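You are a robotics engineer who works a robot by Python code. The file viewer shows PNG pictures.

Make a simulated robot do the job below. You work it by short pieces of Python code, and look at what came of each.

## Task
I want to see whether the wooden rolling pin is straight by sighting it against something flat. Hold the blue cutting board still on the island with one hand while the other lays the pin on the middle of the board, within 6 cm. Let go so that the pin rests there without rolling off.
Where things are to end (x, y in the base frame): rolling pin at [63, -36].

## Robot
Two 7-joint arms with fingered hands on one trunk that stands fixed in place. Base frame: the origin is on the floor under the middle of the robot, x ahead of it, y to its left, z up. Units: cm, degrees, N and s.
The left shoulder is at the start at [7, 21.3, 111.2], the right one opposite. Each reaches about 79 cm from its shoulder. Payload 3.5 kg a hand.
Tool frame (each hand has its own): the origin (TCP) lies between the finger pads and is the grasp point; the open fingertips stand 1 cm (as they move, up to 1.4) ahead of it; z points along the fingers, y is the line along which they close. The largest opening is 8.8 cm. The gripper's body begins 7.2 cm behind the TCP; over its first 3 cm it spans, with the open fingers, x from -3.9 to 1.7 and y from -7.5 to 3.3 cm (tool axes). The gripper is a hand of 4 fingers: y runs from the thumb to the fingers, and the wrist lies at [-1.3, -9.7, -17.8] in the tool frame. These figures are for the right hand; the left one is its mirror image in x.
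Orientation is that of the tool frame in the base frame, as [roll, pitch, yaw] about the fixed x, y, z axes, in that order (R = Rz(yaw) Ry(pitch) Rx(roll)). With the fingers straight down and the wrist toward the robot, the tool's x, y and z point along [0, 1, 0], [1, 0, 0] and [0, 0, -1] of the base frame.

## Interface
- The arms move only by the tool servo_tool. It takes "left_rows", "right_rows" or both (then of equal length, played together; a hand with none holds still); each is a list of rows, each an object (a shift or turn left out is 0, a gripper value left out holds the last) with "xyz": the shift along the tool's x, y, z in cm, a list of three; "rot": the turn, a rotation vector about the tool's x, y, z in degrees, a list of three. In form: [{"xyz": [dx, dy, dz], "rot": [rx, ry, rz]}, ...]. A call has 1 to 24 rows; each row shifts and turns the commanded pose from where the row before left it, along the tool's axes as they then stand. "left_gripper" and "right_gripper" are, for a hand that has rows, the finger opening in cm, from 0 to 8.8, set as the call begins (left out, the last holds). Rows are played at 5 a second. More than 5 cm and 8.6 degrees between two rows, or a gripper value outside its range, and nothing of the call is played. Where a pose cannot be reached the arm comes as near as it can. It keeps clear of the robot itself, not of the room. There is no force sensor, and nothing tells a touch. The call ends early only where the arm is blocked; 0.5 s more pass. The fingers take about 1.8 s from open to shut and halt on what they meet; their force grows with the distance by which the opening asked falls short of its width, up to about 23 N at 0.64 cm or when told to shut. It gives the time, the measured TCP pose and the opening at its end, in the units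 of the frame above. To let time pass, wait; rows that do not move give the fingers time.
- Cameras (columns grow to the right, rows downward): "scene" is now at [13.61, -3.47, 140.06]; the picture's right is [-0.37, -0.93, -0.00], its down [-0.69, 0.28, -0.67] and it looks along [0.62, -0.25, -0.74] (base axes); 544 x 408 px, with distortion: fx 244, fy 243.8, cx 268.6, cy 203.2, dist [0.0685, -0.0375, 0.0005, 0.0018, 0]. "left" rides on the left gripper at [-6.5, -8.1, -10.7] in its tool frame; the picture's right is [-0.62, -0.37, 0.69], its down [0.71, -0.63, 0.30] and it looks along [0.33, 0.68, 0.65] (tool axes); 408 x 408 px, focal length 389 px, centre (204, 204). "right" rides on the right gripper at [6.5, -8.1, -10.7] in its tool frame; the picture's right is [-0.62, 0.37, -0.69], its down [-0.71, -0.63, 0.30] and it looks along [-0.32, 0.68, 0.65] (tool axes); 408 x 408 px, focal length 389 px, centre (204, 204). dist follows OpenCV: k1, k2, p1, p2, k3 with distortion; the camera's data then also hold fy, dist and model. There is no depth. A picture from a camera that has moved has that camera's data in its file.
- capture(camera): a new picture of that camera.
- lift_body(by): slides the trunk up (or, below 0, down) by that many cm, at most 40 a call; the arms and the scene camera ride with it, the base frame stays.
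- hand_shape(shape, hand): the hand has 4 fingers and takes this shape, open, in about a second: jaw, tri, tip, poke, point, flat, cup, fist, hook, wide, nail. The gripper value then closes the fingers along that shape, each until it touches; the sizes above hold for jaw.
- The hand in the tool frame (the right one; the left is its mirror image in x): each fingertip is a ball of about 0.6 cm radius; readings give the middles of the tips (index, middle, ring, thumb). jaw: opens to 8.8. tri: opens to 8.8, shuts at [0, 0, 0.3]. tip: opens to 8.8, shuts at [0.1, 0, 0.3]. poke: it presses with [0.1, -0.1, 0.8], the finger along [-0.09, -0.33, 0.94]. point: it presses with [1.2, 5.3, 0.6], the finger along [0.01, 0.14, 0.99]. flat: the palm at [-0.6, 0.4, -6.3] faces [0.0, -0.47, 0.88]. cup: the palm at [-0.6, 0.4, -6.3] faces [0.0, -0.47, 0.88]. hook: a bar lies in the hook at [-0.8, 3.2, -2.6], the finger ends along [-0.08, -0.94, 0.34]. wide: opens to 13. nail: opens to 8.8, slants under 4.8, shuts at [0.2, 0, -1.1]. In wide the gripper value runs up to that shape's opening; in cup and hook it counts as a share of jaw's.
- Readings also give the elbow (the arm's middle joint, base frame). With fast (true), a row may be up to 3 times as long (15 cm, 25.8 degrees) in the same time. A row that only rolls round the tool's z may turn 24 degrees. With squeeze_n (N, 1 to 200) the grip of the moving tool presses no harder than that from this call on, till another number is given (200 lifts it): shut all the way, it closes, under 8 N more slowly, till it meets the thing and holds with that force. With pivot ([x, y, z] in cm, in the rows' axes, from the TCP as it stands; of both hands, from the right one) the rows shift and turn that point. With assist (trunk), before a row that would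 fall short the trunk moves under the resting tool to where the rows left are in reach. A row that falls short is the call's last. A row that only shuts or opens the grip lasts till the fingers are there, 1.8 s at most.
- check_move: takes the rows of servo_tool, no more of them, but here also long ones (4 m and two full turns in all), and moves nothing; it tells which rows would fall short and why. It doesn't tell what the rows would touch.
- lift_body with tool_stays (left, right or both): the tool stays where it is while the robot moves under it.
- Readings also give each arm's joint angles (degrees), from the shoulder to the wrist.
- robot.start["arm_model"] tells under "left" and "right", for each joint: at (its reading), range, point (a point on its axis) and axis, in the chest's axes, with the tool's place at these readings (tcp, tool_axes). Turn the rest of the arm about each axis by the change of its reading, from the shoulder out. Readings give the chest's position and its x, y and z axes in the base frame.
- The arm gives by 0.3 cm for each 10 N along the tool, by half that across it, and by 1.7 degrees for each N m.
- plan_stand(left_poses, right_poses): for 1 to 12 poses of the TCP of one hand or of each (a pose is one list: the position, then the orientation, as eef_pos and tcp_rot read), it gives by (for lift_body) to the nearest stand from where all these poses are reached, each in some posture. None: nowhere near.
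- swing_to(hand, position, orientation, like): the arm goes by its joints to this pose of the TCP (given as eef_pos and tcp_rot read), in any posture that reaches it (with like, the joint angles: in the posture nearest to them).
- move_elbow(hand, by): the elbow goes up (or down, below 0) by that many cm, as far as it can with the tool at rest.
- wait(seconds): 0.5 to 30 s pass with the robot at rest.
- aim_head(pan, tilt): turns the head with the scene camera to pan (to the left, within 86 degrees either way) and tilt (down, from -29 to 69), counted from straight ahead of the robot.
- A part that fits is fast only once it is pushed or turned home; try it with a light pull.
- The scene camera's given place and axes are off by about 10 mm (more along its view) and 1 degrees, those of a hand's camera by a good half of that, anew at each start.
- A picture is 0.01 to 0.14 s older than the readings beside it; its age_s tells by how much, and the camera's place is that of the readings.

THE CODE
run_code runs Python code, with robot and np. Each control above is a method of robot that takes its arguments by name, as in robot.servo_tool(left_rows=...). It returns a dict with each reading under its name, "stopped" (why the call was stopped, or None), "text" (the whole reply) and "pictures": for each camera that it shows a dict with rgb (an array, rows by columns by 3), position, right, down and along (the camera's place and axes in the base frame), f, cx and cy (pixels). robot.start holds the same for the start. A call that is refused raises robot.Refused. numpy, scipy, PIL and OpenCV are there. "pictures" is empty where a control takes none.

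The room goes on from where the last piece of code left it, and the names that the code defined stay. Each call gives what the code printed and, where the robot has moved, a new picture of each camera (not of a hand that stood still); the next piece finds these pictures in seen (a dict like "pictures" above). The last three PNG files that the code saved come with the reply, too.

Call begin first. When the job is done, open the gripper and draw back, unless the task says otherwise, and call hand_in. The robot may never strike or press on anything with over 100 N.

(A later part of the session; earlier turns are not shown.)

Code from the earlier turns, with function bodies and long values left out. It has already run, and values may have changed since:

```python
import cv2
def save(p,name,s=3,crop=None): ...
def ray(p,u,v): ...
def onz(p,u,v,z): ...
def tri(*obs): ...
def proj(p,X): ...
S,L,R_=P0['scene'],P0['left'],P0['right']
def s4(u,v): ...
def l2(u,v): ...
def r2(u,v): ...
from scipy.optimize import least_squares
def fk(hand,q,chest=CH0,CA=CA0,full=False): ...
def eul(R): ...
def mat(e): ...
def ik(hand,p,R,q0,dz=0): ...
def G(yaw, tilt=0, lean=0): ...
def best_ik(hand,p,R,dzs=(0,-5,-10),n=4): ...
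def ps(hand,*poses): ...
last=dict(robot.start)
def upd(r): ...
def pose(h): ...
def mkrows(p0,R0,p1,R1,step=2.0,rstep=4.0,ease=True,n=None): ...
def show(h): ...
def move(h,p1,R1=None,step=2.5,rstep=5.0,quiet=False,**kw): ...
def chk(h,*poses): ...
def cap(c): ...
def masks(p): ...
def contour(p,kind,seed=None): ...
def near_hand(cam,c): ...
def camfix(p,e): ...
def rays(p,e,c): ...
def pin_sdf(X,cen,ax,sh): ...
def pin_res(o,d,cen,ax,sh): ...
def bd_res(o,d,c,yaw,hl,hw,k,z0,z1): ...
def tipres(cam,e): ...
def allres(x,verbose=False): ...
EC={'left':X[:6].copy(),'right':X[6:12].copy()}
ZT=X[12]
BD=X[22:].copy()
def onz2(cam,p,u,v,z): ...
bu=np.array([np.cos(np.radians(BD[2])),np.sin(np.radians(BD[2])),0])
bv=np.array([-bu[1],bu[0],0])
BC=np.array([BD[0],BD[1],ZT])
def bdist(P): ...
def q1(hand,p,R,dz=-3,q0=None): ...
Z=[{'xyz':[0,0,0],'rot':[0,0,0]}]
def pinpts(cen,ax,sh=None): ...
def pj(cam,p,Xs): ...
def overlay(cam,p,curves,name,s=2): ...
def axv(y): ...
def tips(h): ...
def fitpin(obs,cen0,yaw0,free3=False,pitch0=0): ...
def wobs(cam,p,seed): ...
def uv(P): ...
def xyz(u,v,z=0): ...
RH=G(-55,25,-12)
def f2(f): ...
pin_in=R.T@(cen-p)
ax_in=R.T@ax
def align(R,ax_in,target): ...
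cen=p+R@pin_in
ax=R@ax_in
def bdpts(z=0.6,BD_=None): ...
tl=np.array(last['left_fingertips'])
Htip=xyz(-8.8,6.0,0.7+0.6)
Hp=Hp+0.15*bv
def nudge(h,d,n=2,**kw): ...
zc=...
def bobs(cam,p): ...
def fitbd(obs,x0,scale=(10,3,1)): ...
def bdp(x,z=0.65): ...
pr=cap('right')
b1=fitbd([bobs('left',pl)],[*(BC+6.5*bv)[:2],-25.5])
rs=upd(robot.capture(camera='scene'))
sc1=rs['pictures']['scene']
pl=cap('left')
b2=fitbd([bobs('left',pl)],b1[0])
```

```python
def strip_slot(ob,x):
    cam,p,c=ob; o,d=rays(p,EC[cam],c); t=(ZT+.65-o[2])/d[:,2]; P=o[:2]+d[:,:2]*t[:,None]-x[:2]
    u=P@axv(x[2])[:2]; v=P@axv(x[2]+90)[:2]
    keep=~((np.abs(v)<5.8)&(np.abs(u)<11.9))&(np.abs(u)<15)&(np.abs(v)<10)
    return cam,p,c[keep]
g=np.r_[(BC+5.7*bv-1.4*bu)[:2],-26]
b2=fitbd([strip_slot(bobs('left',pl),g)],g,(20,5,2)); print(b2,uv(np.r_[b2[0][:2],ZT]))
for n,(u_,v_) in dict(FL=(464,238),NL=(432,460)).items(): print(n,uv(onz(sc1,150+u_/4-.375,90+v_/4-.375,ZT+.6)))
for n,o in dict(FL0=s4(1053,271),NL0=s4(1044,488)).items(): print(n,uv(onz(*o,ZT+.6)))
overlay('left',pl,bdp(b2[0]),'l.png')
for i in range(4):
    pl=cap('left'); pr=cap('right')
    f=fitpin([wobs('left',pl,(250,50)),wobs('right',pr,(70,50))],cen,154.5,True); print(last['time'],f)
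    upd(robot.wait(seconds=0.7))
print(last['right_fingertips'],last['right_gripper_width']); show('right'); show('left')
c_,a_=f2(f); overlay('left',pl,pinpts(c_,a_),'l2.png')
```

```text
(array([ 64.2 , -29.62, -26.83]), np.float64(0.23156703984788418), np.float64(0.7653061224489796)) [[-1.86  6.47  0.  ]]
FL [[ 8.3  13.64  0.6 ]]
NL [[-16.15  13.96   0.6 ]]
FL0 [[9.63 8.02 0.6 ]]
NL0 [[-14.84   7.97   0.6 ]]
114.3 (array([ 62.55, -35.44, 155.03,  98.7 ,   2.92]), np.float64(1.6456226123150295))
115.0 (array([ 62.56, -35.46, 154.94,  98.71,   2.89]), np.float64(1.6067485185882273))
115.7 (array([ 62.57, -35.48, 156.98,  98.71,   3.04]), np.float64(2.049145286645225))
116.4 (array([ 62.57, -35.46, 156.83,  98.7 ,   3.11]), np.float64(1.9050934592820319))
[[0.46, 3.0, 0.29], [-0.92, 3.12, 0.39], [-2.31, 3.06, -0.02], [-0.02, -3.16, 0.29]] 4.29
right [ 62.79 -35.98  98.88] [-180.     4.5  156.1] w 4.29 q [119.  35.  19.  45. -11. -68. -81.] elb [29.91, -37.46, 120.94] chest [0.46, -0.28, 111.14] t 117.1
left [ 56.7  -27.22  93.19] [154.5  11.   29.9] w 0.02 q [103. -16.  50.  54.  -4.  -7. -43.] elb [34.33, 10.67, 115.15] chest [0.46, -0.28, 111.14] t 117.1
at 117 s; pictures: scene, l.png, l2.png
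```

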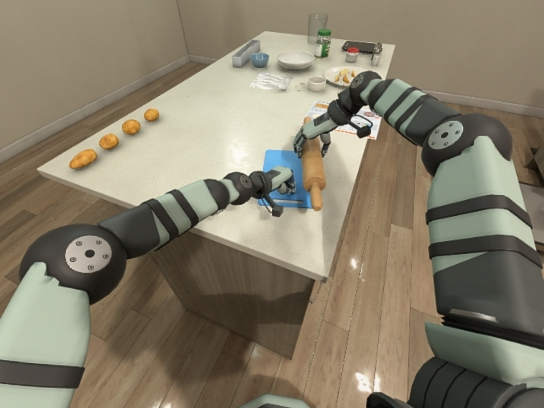

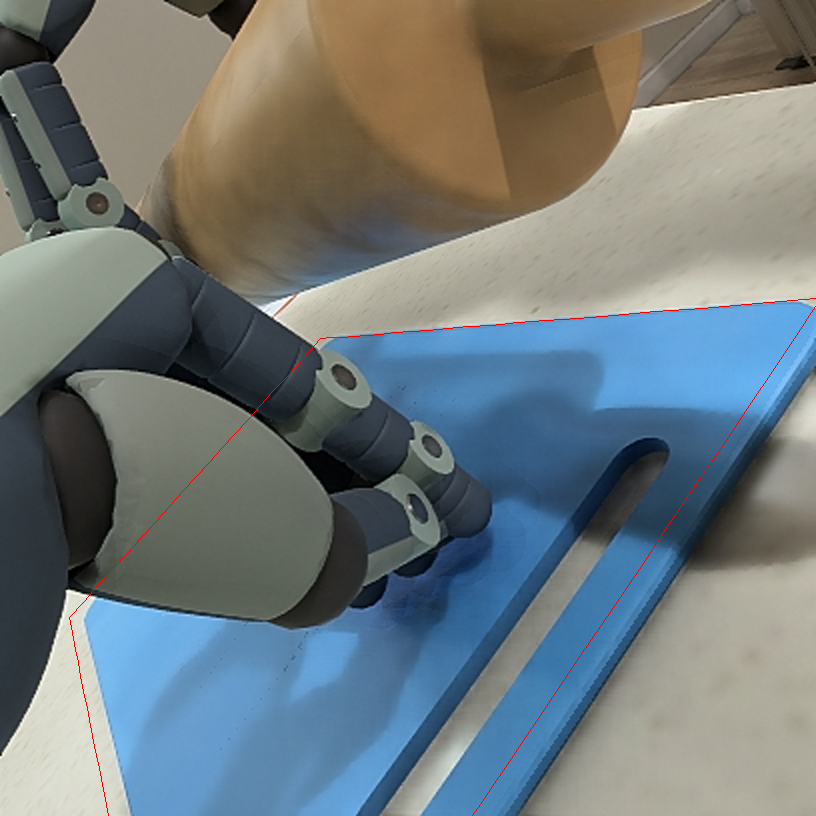

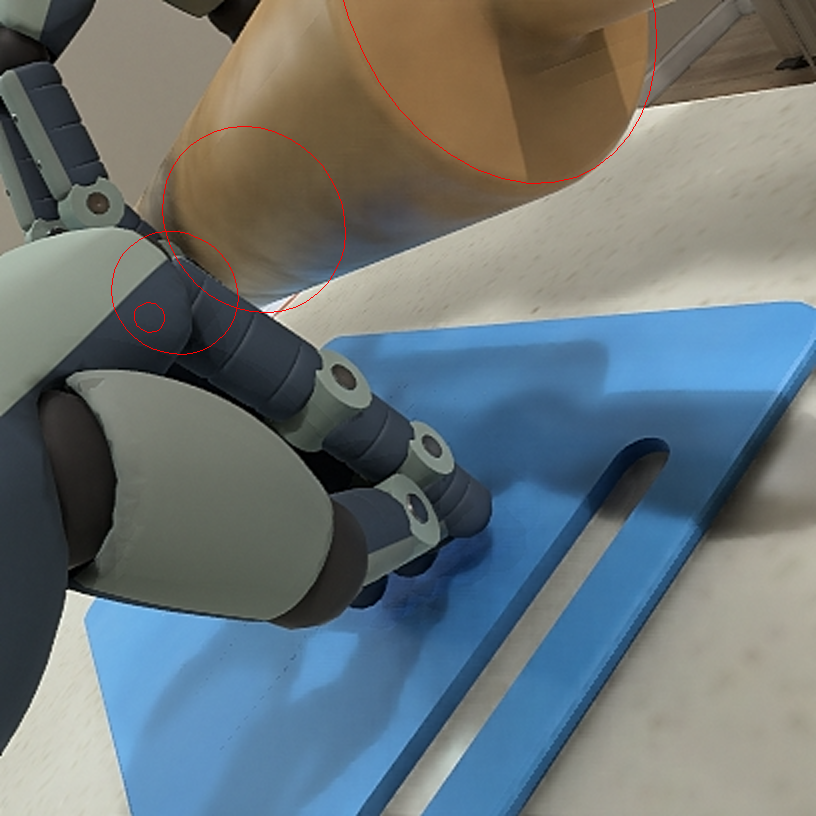

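```python
def scene():
    return upd(robot.capture(camera='scene'))['pictures']['scene']
r=nudge('left',[0,0,1.2],3)
T=xyz(-7.5,10.2,1.3)-RH@tl[1]
r=move('left',T+[0,0,1.0],RH,step=1.5)
zc=pose('left')[0][2]
r=nudge('left',[0,0,-0.9],3); zc-=0.9
for i in range(5):
    r=nudge('left',[0,0,-0.25],1); zc-=0.25
    p,R=pose('left'); print(round(zc,2),p,round(p[2]-zc,2),np.array(r['left_tcp_rot']),uv(tips('left'))[:,2],r['left_fingertips'])
    if p[2]-zc>0.5: break
pl=cap('left'); overlay('left',pl,bdp(b2[0]),'l.png')
```

```text
left [ 59.73 -24.25  94.39] [154.5  10.9  29.9] w 0.02 q [102. -13.  48.  50.  -6. -13. -43.] elb [35.02, 12.17, 115.55] chest [0.47, -0.27, 111.14] t 119.5
  err [ 0.02 -0.07  0.05] [-0.02 -0.02 -0.05]
93.24 [ 59.77 -24.13  93.12] -0.12 [154.5  11.   29.9] [1.35 1.08 1.23 1.62] [[-0.51, -0.26, 0.21], [1.11, 0.06, 0.32], [2.26, 0.19, -0.04], [0.21, 0.25, -0.01]]
92.99 [ 59.62 -24.24  93.  ] 0.01 [154.5  11.   29.9] [1.23 0.96 1.11 1.5 ] [[-0.51, -0.26, 0.21], [1.11, 0.06, 0.32], [2.26, 0.19, -0.04], [0.21, 0.25, -0.01]]
92.74 [ 59.6  -24.23  92.98] 0.24 [154.2  10.9  29.9] [1.21 0.94 1.1  1.48] [[-0.51, -0.26, 0.21], [1.11, 0.06, 0.32], [2.26, 0.19, -0.04], [0.21, 0.25, -0.01]]
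92.49 [ 59.6  -24.23  92.96] 0.47 [154.   10.8  30. ] [1.19 0.92 1.08 1.46] [[-0.51, -0.26, 0.21], [1.11, 0.06, 0.32], [2.26, 0.19, -0.04], [0.21, 0.25, -0.01]]
92.24 [ 59.7  -24.35  92.83] 0.59 [153.7  10.7  29.8] [1.05 0.86 0.96 1.34] [[-0.51, -0.26, 0.21], [1.11, 0.1, 0.27], [2.26, 0.19, -0.04], [0.21, 0.25, -0.01]]
at 123 s; pictures: scene, left, l.png
```

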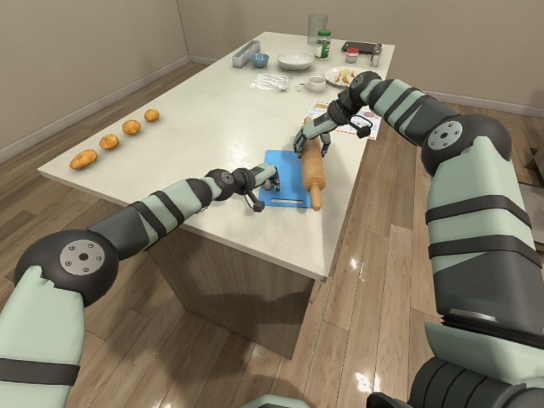

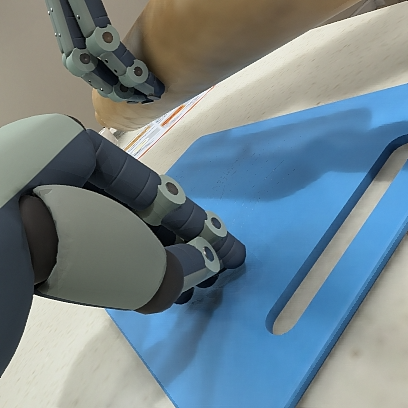

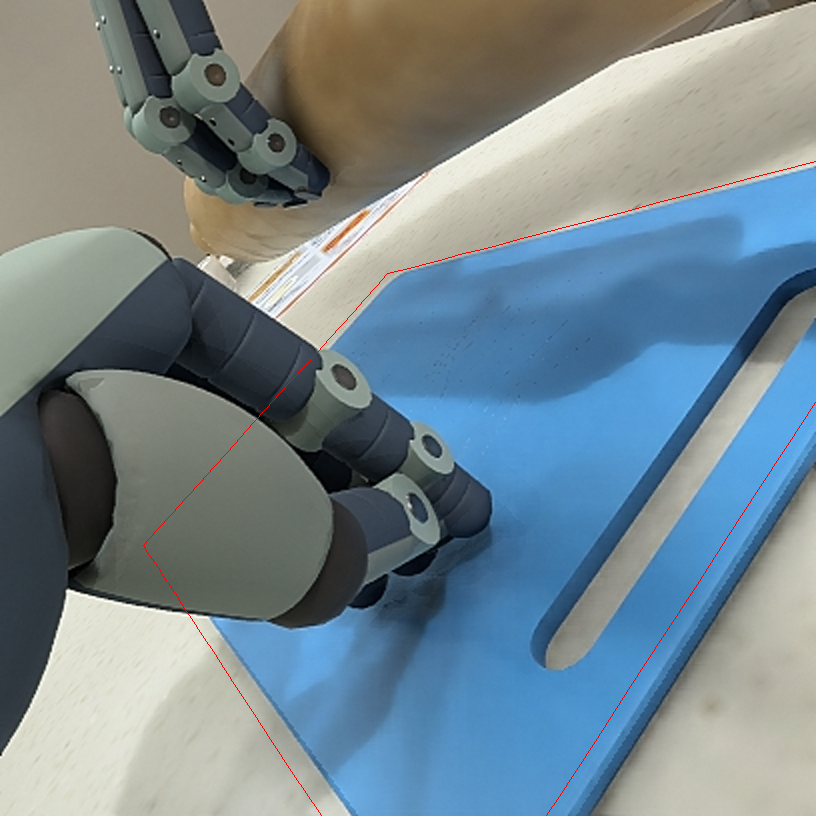

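```python
def scene_bd(p):
    # fit the board's pose from the scene picture (outer blue outline)
    wood,blue,im=masks(p); s=4
    f=cv2.resize(blue,None,fx=s,fy=s,interpolation=cv2.INTER_LINEAR); br=cv2.resize(im[...,2],None,fx=s,fy=s)
    m=((f>0.3)&(br>100)).astype(np.uint8)
    cs,_=cv2.findContours(m,cv2.RETR_EXTERNAL,cv2.CHAIN_APPROX_NONE)
    c=np.vstack([k[:,0,:] for k in cs if len(k)>120]).astype(float); c=((c+.5)/s-.5)[::3]
    c=c[(c[:,1]>140)&(c[:,1]<215)&(c[:,0]>250)&(c[:,0]<350)]
    # keep only points whose outer neighbourhood is bright countertop
    g=cv2.dilate(p['rgb'].min(2),np.ones((5,5),np.uint8)); c=c[g[c[:,1].round().astype(int),c[:,0].round().astype(int)]>160]
    return np.array([onz(p,u,v,ZT+0.5)[:2] for u,v in c])
def rfit(P,x0,size=None):
    def f(x):
        hl,hw=(x[3],x[4]) if size is None else size
        Q=P-x[:2]; a=np.abs(Q@axv(x[2])[:2])-hl+1; b_=np.abs(Q@axv(x[2]+90)[:2])-hw+1
        return np.hypot(np.maximum(a,0),np.maximum(b_,0))+np.minimum(np.maximum(a,b_),0)-1
    x=np.array(x0,float)
    for sc in (1,0.3,0.1): x=least_squares(f,x,loss='cauchy',f_scale=sc).x
    return x,np.mean(np.abs(f(x))<0.25)
B0,_=rfit(scene_bd(S),[61,-35.5,-25,12.4,7.9]); print('start',B0,_)
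sA=scene(); gA=np.r_[B0[:2]+(5.9*bv-1.4*bu)[:2],B0[2]]
BA,_=rfit(scene_bd(sA),gA,B0[3:]); print('before',BA,_,BA[:2]-B0[:2],np.linalg.norm(BA[:2]-B0[:2]))
d=np.r_[B0[:2]-BA[:2],0]; d/=np.linalg.norm(d)
r=nudge('left',d*1.7,8); show('left')
sB=scene(); BB,_=rfit(scene_bd(sB),np.r_[BA[:2]+1.5*d[:2],BA[2]],B0[3:]); print('after',BB,_,np.linalg.norm(BB[:2]-B0[:2]),np.linalg.norm(BB[:2]-BA[:2]))
save(sB,'s.png',4,(150,90,420,270))
```

```text
start [ 60.95 -34.89 -25.19  12.05   7.62] 1.0
before [ 62.08 -29.01 -26.75] 0.8489208633093526 [1.13 5.88] 5.992049952885254
left [ 59.54 -25.79  92.76] [153.9  10.4  29.9] w 0.02 q [ 99. -17.  47.  45.  -6. -13. -44.] elb [34.65, 10.72, 113.73] chest [0.31, -0.16, 111.2] t 124.7
after [ 62.09 -29.   -26.95] 0.5497382198952879 5.99593399608961 0.0039036402595627345
at 125 s; pictures: scene, left, s.png
```

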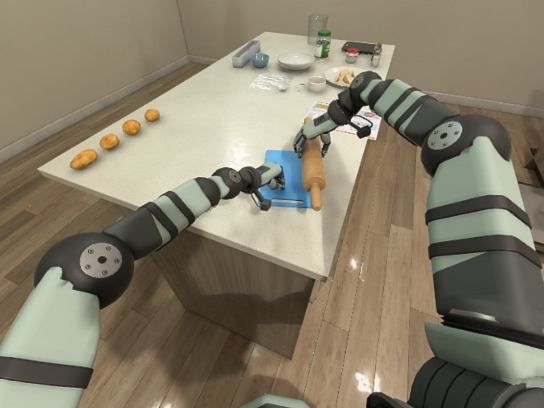

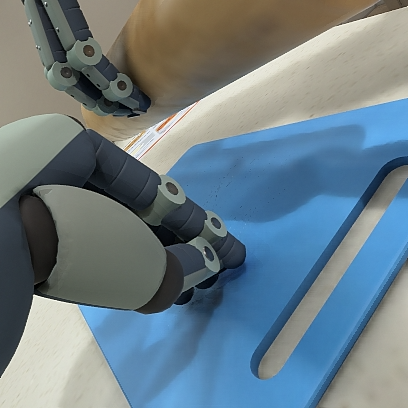

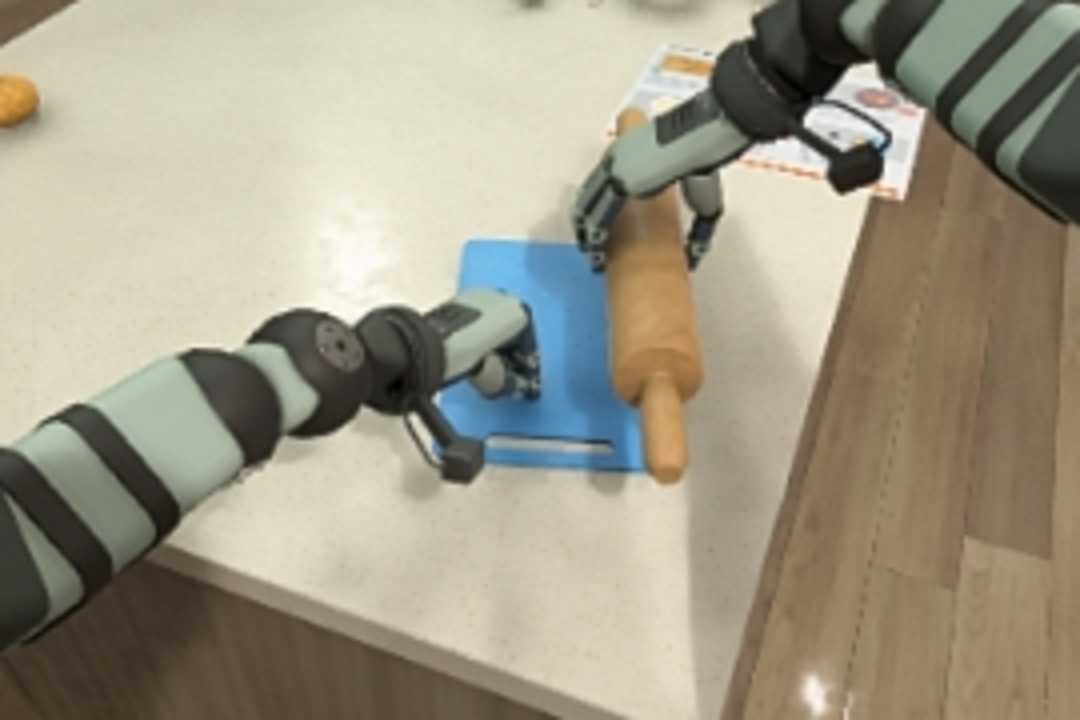

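```python
r=nudge('left',[0,0,2.2],4); tl=np.array(r['left_fingertips']); print(tl)
RP=G(-52,29,0)
Bn=BC+np.r_[BA[:2]-B0[:2],0]; print('board now',Bn,uv(Bn))
It=xyz(-3.6,5.85+7.9+0.6+1.3,0); It[2]=92.08
TP=It-RP@tl[0]; print(TP,uv(tl@RP.T+TP),q1('left',TP,RP,0,np.array([100,-15,30,40,0,-10,-10.])))
chk('left',(TP+[0,0,2.3],RP),(TP,RP),(TP+d*3.2,RP))
r=move('left',TP+[0,0,2.3],RP,step=1.5,rstep=3)
r=move('left',TP,RP,step=0.6); print(uv(tips('left')))
pl=cap('left'); save(pl,'l.png',2)
sC=scene(); print(rfit(scene_bd(sC),BA,B0[3:])); save(sC,'s.png',4,(150,90,420,270))
```

```text
[[-0.51 -0.26  0.21]
 [ 1.11  0.1   0.27]
 [ 2.26  0.19 -0.04]
 [ 0.16  0.17 -0.11]]
board now [ 64.22 -30.38  91.57] [[-1.51  5.8   0.  ]]
[ 67.05 -20.37  92.39] [[-3.6  15.65  0.51]
 [-2.57 16.95  0.63]
 [-2.12 18.01  0.94]
 [-3.1  16.15  1.  ]] (array([ 96., -21.,  24.,  31., -15.,  -9., -30.]), np.float64(0.0))
every row is in reach
left fingertips at the last pose, as now bent (base frame): [[65.9, -23.7, 92.2], [67.3, -23.0, 92.3], [68.2, -22.2, 92.6], [66.5, -23.5, 92.6]]
left [ 66.91 -20.35  94.54] [150.9   0.3  38.1] w 0.02 q [100. -15.  42.  41.  -5.  -8. -46.] elb [35.13, 11.85, 113.94] chest [0.55, -0.23, 111.31] t 128.4
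  err [-0.14  0.02 -0.15] [-0.1  -0.21 -0.23]
left [ 67.06 -20.4   92.57] [151.3  -0.2  38.1] w 0.02 q [ 97. -16.  41.  38.  -6.  -8. -47.] elb [34.96, 11.41, 112.9] chest [0.56, -0.25, 111.31] t 129.8
  err [ 0.01 -0.03  0.18] [0.3  0.22 0.01]
[[-3.58 15.63  0.69]
 [-2.55 16.93  0.81]
 [-2.1  17.99  1.13]
 [-3.08 16.13  1.18]]
(array([ 62.11, -28.96, -26.94]), np.float64(0.9940119760479041))
at 130 s; pictures: scene, left, l.png, s.png
```

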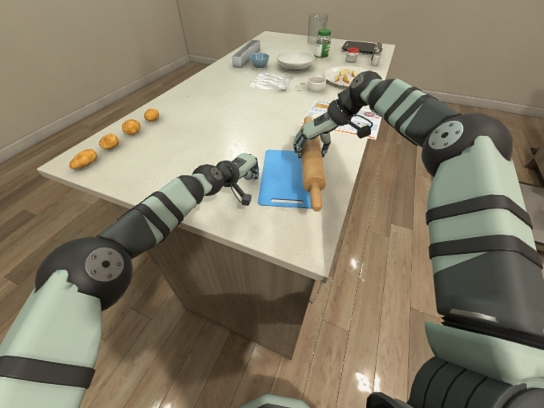

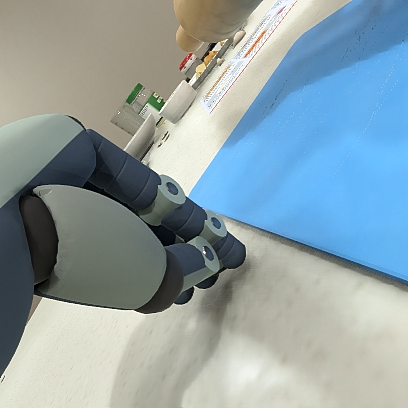

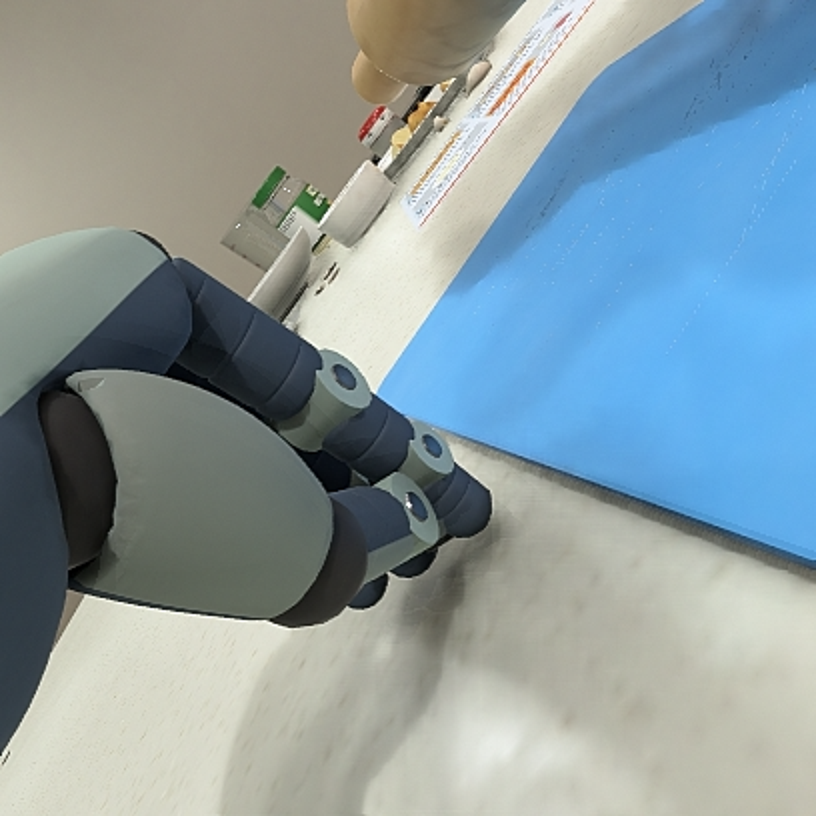

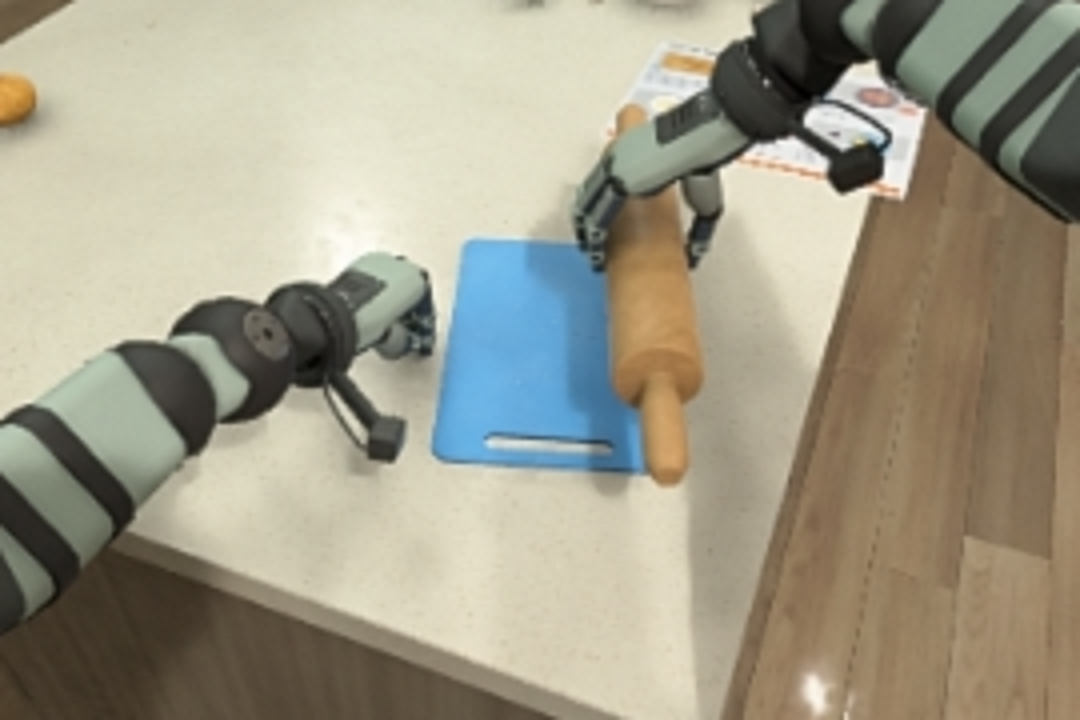

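```python
r=nudge('left',d*0.9+[0,0,-0.2],3)
Bc=BA.copy()
for i in range(7):
    sC=scene(); Bc,q_=rfit(scene_bd(sC),Bc,B0[3:]); dist=np.linalg.norm(Bc[:2]-B0[:2])
    print(i,uv(tips('left'))[0],Bc,round(q_,2),round(dist,2))
    if dist<4.62 or i==6: break
    r=nudge('left',d*min(0.5,max(0.2,dist-4.5)),2)
save(sC,'s.png',4,(150,90,420,270))
```

```text
0 [-3.36 14.82  0.56] [ 62.11 -28.96 -26.86] 1.0 6.04
1 [-3.29 14.37  0.37] [ 61.96 -29.32 -26.95] 1.0 5.66
2 [-3.21 13.71  0.41] [ 61.72 -29.77 -27.47] 1.0 5.18
3 [-2.94 13.4   0.51] [ 61.52 -30.22 -27.56] 0.99 4.7
4 [-2.87 13.13  0.42] [ 61.46 -30.35 -27.54] 0.96 4.57
at 135 s; pictures: scene, left, s.png
```

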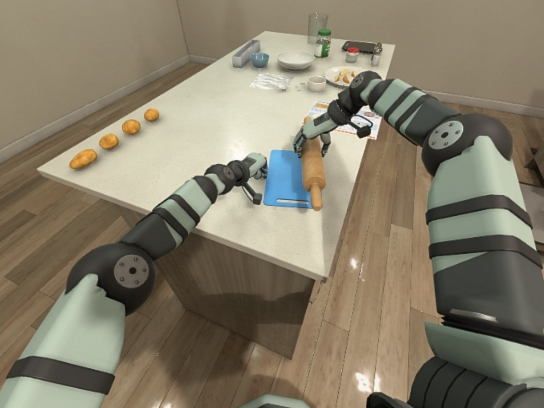

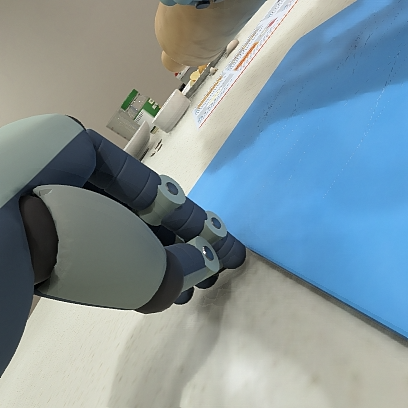

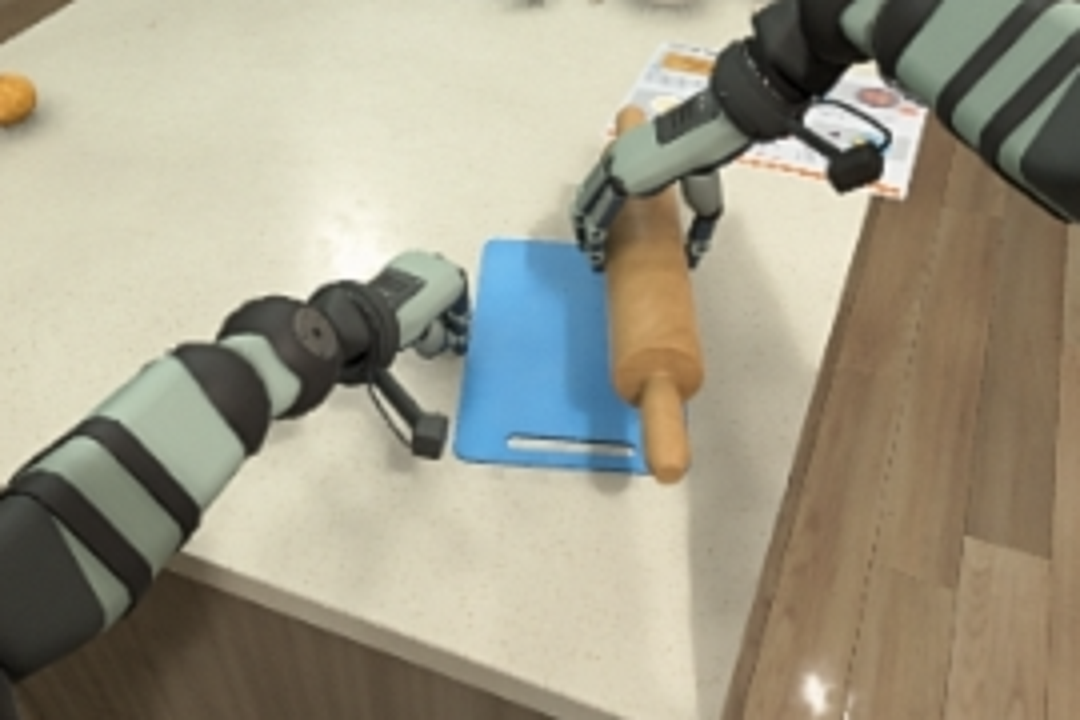

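```python
BN=BC+np.r_[Bc[:2]-B0[:2],0]; BY=BD[2]+Bc[2]-B0[2]; nu,nv=axv(BY),axv(BY+90); print(BN,BY)
def loc(P): P=np.atleast_2d(P)-BN; return np.c_[P@nu,P@nv,P[:,2]]
r=nudge('left',0.7*nv+[0,0,0.2],2); r=nudge('left',[0,0,2.3],3); tl=np.array(r['left_fingertips'])
Tm=BN-8.3*nu+5.7*nv; Tm[2]=92.53
TH=Tm-RH@tl[1]
r=move('left',TH+[0,0,1.3],RH,step=1.5,rstep=3); print(loc(tips('left')))
zc=pose('left')[0][2]; dz=zc-TH[2]
r=nudge('left',[0,0,-dz],4); zc-=dz
for i in range(4):
    r=nudge('left',[0,0,-0.22],1); zc-=0.22
    p,R=pose('left'); print(round(zc,2),p,round(p[2]-zc,2),np.array(r['left_tcp_rot']),loc(tips('left'))[1])
    if p[2]-zc>0.45: break
Lhold=pose('left')
pl=cap('left'); save(pl,'l.png',2)
sC=scene(); print(rfit(scene_bd(sC),Bc,B0[3:])); save(sC,'s.png',4,(150,90,420,270))
```

```text
[ 63.6  -31.72  91.57] -27.82992537122155
left [ 58.11 -22.99  94.16] [154.4  10.7  29.8] w 0.02 q [106.  -9.  50.  62.  -5.  -8. -45.] elb [35.43, 14.77, 117.04] chest [0.49, -0.26, 110.85] t 139.5
  err [ 0.21  0.16 -0.08] [-0.1   0.12  0.13]
[[-9.35  4.77  2.39]
 [-8.19  5.94  2.18]
 [-7.6   6.97  2.28]
 [-8.74  5.27  2.73]]
92.72 [ 58.03 -22.99  92.98] 0.26 [154.2  10.7  29.6] [-8.26  5.9   1.  ]
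92.5 [ 57.9  -23.2   92.82] 0.32 [154.1  10.6  29.7] [-8.28  5.66  0.85]
92.28 [ 57.92 -23.24  92.79] 0.51 [154.   10.5  29.7] [-8.24  5.63  0.82]
(array([ 61.43, -30.42, -27.31]), np.float64(0.8650793650793651))
at 142 s; pictures: scene, left, l.png, s.png
```

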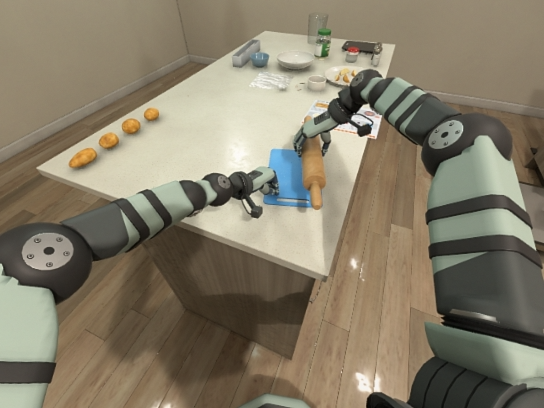

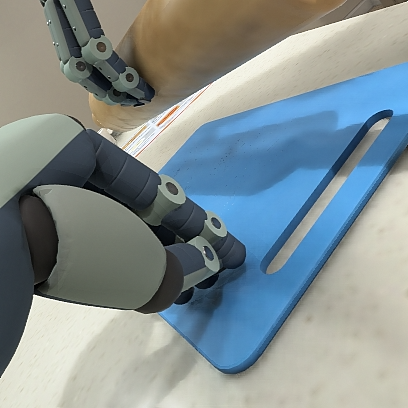

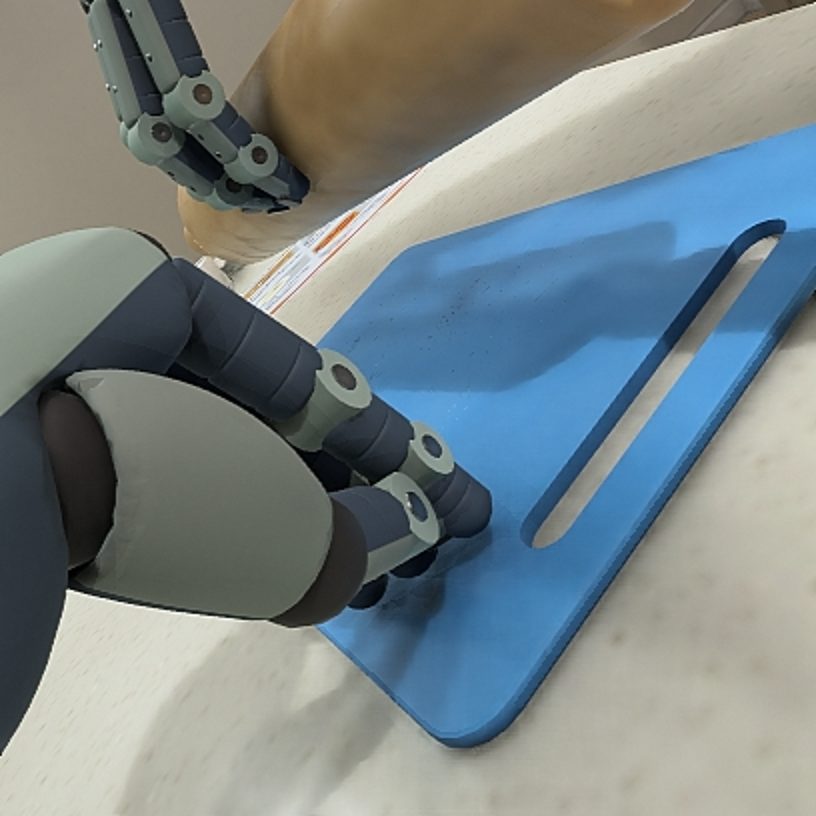

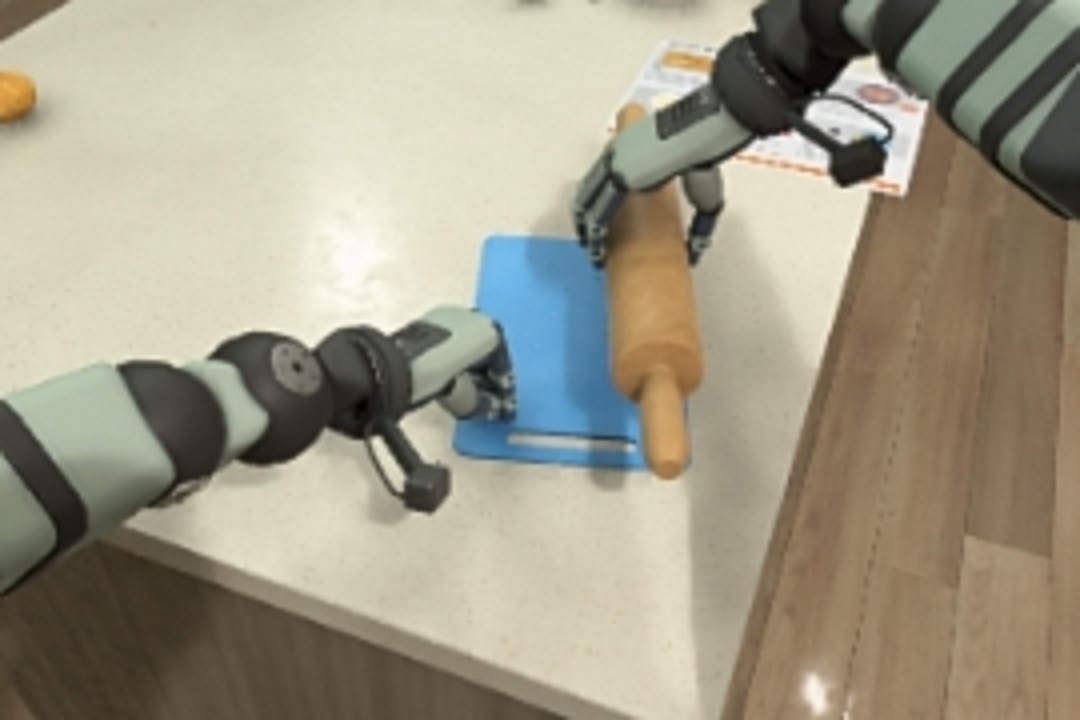

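```python
def rh_obs(p):
    c=contour(p,'wood',(70,50)); c=c[(c[:,1]<300)&(c[:,0]<225)]; return ('right',p,c)
p,R=pose('right'); cen=p+R@pin_in
for i in range(3):
    pr=cap('right'); f=fitpin([rh_obs(pr)],cen,154.5,True); print(last['time'],f)
    upd(robot.wait(seconds=0.5))
c_,a_=f2(f); ax_now=R.T@a_; print(ax_in,ax_now,R.T@(c_-p))
```

```text
141.9 (array([ 63.25, -35.74, 154.13,  98.87,   1.55]), np.float64(0.16491946557671022))
142.4 (array([ 63.24, -35.77, 154.03,  98.87,   1.42]), np.float64(0.15476503633577762))
142.9 (array([ 63.24, -35.77, 154.11,  98.87,   1.55]), np.float64(0.1484226045302144))
[ 1.    0.02 -0.08] [ 0.99  0.03 -0.11] [-0.18  0.21  0.08]
at 143 s; pictures: scene
```

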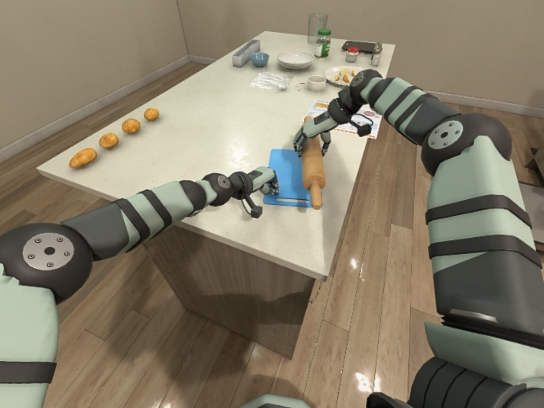

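```python
Rf=align(R,ax_now,-nu); pin_in2=np.array([-0.2,0.0,0.0])
CT=BN+0.1*nu-1.1*nv; print(CT,np.linalg.norm(CT[:2]-[63,-36]))
PF=CT-Rf@pin_in2; PF[2]=94.75
chk('right',(PF+[0,0,1.3],Rf),(PF-[0,0,.3],Rf))
r=move('right',PF+[0,0,1.4],Rf,step=0.7,rstep=1); show('left')
pr=cap('right'); p,R=pose('right'); f=fitpin([rh_obs(pr)],p+R@pin_in2,BY+180,True); print(f)
pl=cap('left'); save(pl,'l.png',2)
sC=scene(); print(rfit(scene_bd(sC),Bc,B0[3:])); save(sC,'s.png',4,(150,90,420,270))
```

```text
[ 63.17 -32.74  91.57] 3.261764900296985
every row is in reach
right fingertips at the last pose, as now bent (base frame): [[63.9, -29.7, 94.0], [65.2, -30.3, 94.0], [66.4, -30.8, 94.6], [61.6, -35.4, 94.1]]
right [ 62.93 -32.72  96.03] [179.9   6.3 154. ] w 4.29 q [123.  34.  16.  57. -10. -56. -80.] elb [29.66, -36.93, 121.85] chest [0.39, -0.17, 110.83] t 146.7
  err [-0.06 -0.06 -0.12] [-0.16 -0.26  0.17]
left [ 57.94 -23.25  92.79] [153.9  10.5  29.6] w 0.02 q [104. -10.  49.  60.  -6.  -7. -46.] elb [35.42, 14.37, 115.88] chest [0.39, -0.17, 110.83] t 146.7
(array([ 63.37, -32.32, 151.34,  95.94,  -1.03]), np.float64(0.21011328703898188))
(array([ 61.46, -30.42, -27.17]), np.float64(0.8923076923076924))
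at 147 s; pictures: scene, right, l.png, s.png
```

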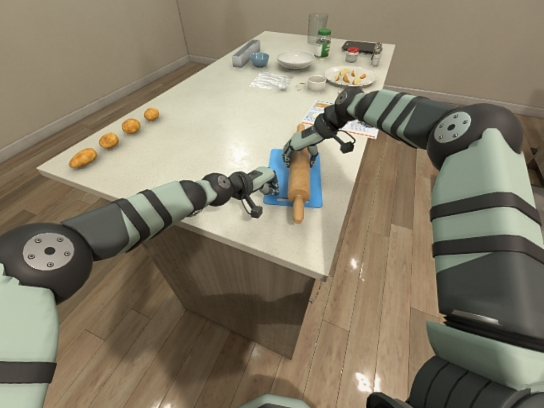

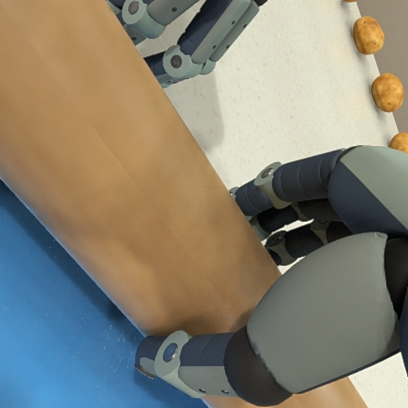

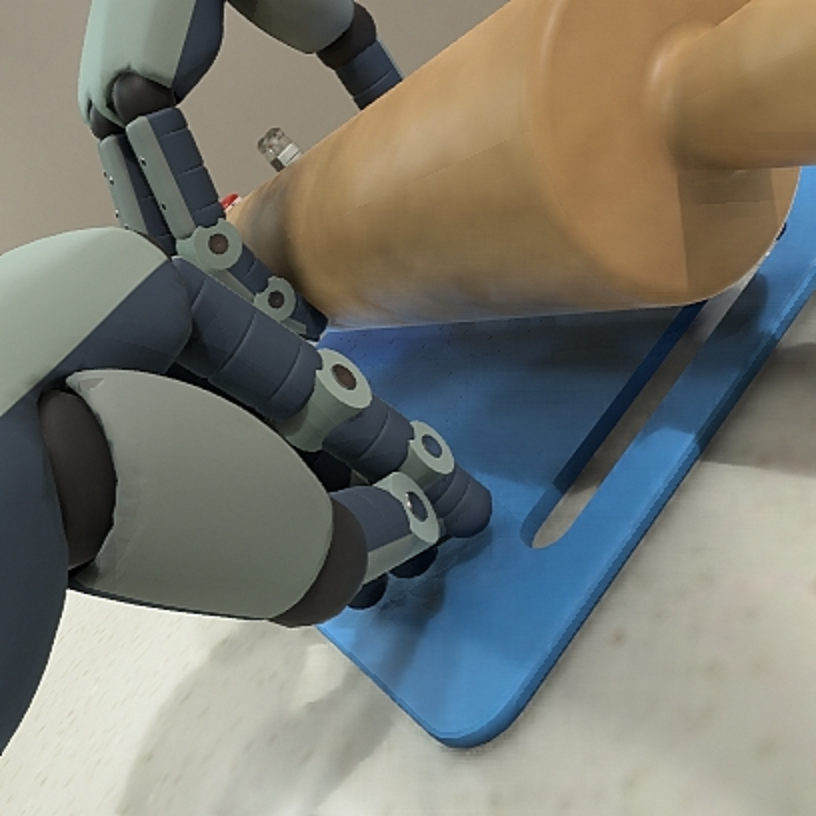

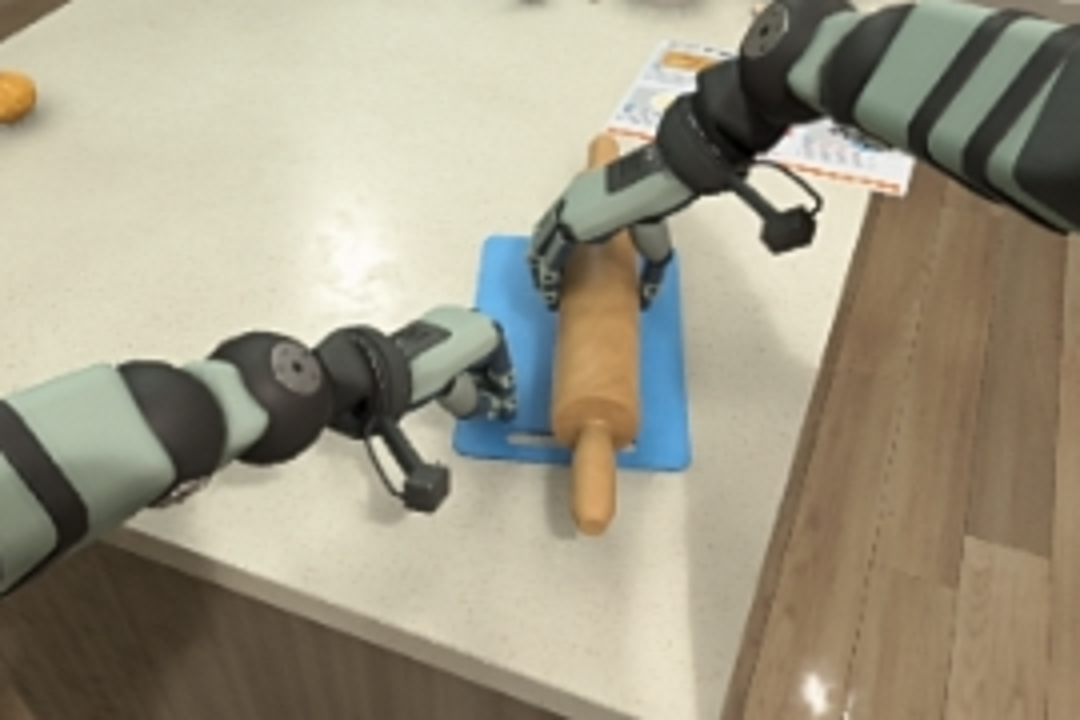

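```python
zc=pose('right')[0][2]
for dz in (0.6,0.35,0.25,0.2,0.2,0.2):
    r=nudge('right',[0,0,-dz],3 if dz>0.3 else 2); zc-=dz
    pr=cap('right'); p,R=pose('right'); f=fitpin([rh_obs(pr)],p+R@pin_in2,BY+180,True)
    print(round(zc,2),p,round(p[2]-zc,2),np.array(r['right_tcp_rot']),f[0],'L',r['left_eef_pos'],r['left_tcp_rot'])
    if f[0][3]-zc>0.2 and zc<95: break
pl=cap('left'); save(pl,'l.png',2)
```

```text
95.43 [ 62.89 -32.67  95.42] -0.01 [179.9   6.3 154. ] [ 63.23 -32.46 151.53  95.28  -1.35] L [57.94, -23.25, 92.79] [153.9, 10.5, 29.6]
95.08 [ 63.07 -32.72  95.16] 0.08 [179.9   6.3 154. ] [ 63.48 -32.39 151.28  94.8   -0.86] L [57.94, -23.25, 92.79] [153.9, 10.5, 29.6]
94.83 [ 62.98 -32.81  94.82] -0.01 [-180.     6.3  154. ] [ 63.46 -32.33 151.42  94.53  -0.67] L [58.12, -23.19, 92.82] [153.9, 10.5, 29.6]
94.63 [ 63.1  -32.65  94.78] 0.15 [-180.     6.3  154. ] [ 63.51 -32.33 151.09  94.39  -0.89] L [58.12, -23.18, 92.82] [153.9, 10.5, 29.6]
94.43 [ 62.99 -32.66  94.5 ] 0.07 [179.9   6.3 154. ] [ 63.5  -32.16 151.02  94.18  -1.1 ] L [58.12, -23.18, 92.82] [153.9, 10.5, 29.6]
94.23 [ 62.99 -32.72  94.43] 0.2 [179.9   6.3 154. ] [ 63.5  -32.22 150.69  94.04  -0.65] L [58.11, -23.17, 92.82] [153.9, 10.5, 29.6]
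at 152 s; pictures: scene, right, l.png
```

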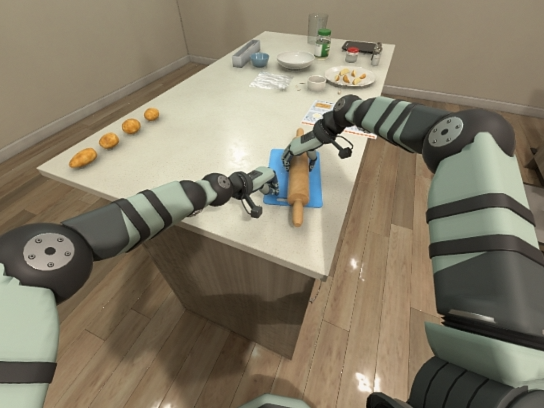

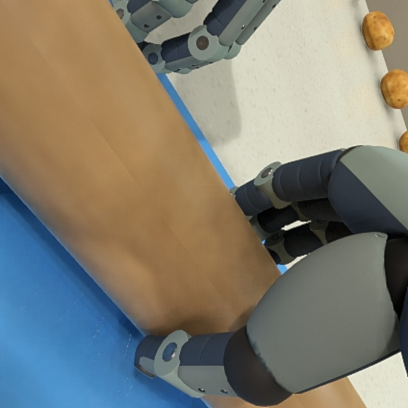

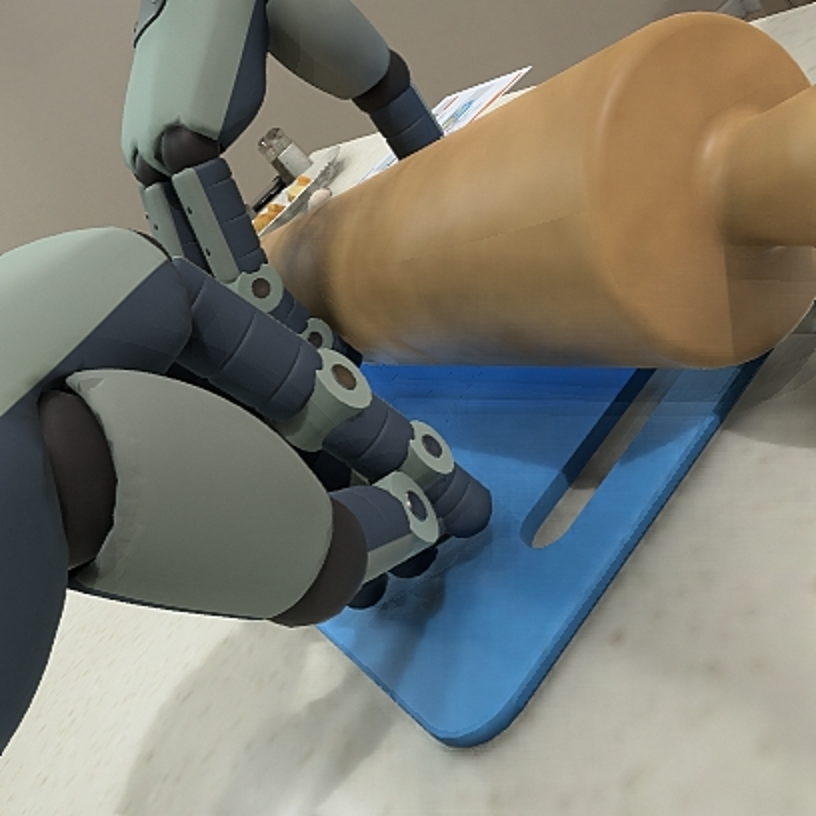

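```python
pl0=pl
r=nudge('right',[0,0,-0.25],2); zc-=0.25
pr=cap('right'); p,R=pose('right'); f=fitpin([rh_obs(pr)],p+R@pin_in2,BY+180,True)
print(round(zc,2),p,round(p[2]-zc,2),np.array(r['right_tcp_rot']),f[0],r['right_fingertips'])
pl=cap('left')
def edge(p,cols):
    w,b_,im=masks(p); g=im[...,0]-im[...,2]; out=[]
    for c in cols:
        col=g[150:215,c-3:c+4].mean(1); gr=-np.gradient(col); k=np.argmax(gr); k=min(max(k,2),len(gr)-3); out.append(150+(gr[k-2:k+3]*np.arange(k-2,k+3)).sum()/gr[k-2:k+3].sum())
    return np.array(out)
print(edge(pl0,(220,260,300,345)),edge(pl,(220,260,300,345)))
```

```text
93.98 [ 62.98 -32.68  94.4 ] 0.42 [179.8   6.4 153.8] [ 63.48 -32.18 150.57  94.19  -0.63] [[0.46, 3.0, 0.29], [-0.94, 3.15, 0.35], [-2.29, 3.09, 0.02], [0.07, -3.11, 0.31]]
[182.24 182.74 183.09 183.71] [182.69 183.1  183.75 184.16]
at 152 s; pictures: scene
```

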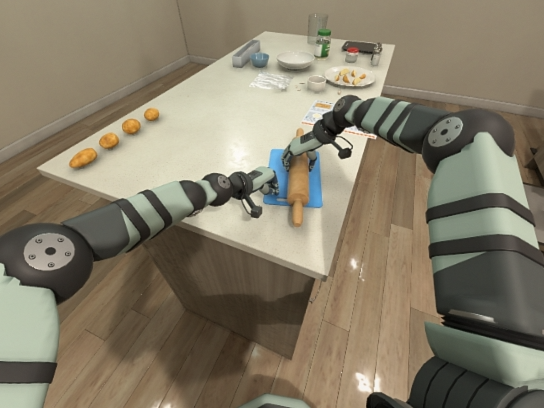

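```python
r=nudge('right',[0,0,0.3],2); print(r['right_eef_pos'])
cols=(220,260,300,345)
for w in (5.0,5.5,6.1,7.0):
    r=upd(robot.servo_tool(right_rows=Z*5,right_gripper=w)); pl=cap('left')
    print(w,r['right_gripper_width'],r['right_eef_pos'],edge(pl,cols),r['left_eef_pos'])
for i in range(3):
    upd(robot.wait(seconds=1.5)); pl=cap('left'); print(last['time'],edge(pl,cols))
print(last['right_fingertips'])
save(pl,'l.png',2)
```

```text
[62.98, -32.67, 94.43]
5.0 5.15 [62.97, -32.68, 94.41] [182.8  183.63 184.22 185.16] [58.11, -23.17, 92.82]
5.5 5.56 [62.96, -32.7, 94.42] [182.8  183.61 184.17 185.09] [58.1, -23.17, 92.82]
6.1 6.23 [62.97, -32.68, 94.41] [188.94 190.86 192.94 195.07] [58.1, -23.17, 92.82]
7.0 7.15 [62.96, -32.7, 94.42] [189.22 191.14 193.26 195.63] [58.1, -23.17, 92.82]
160.7 [189.24 191.15 193.26 195.27]
162.2 [189.22 191.14 193.26 195.27]
163.7 [189.22 191.15 193.26 195.29]
[[0.58, 4.09, 0.4], [-0.91, 4.1, 0.27], [-2.32, 4.04, 0.05], [-0.05, -4.2, 0.27]]
at 164 s; pictures: scene, right, l.png
```

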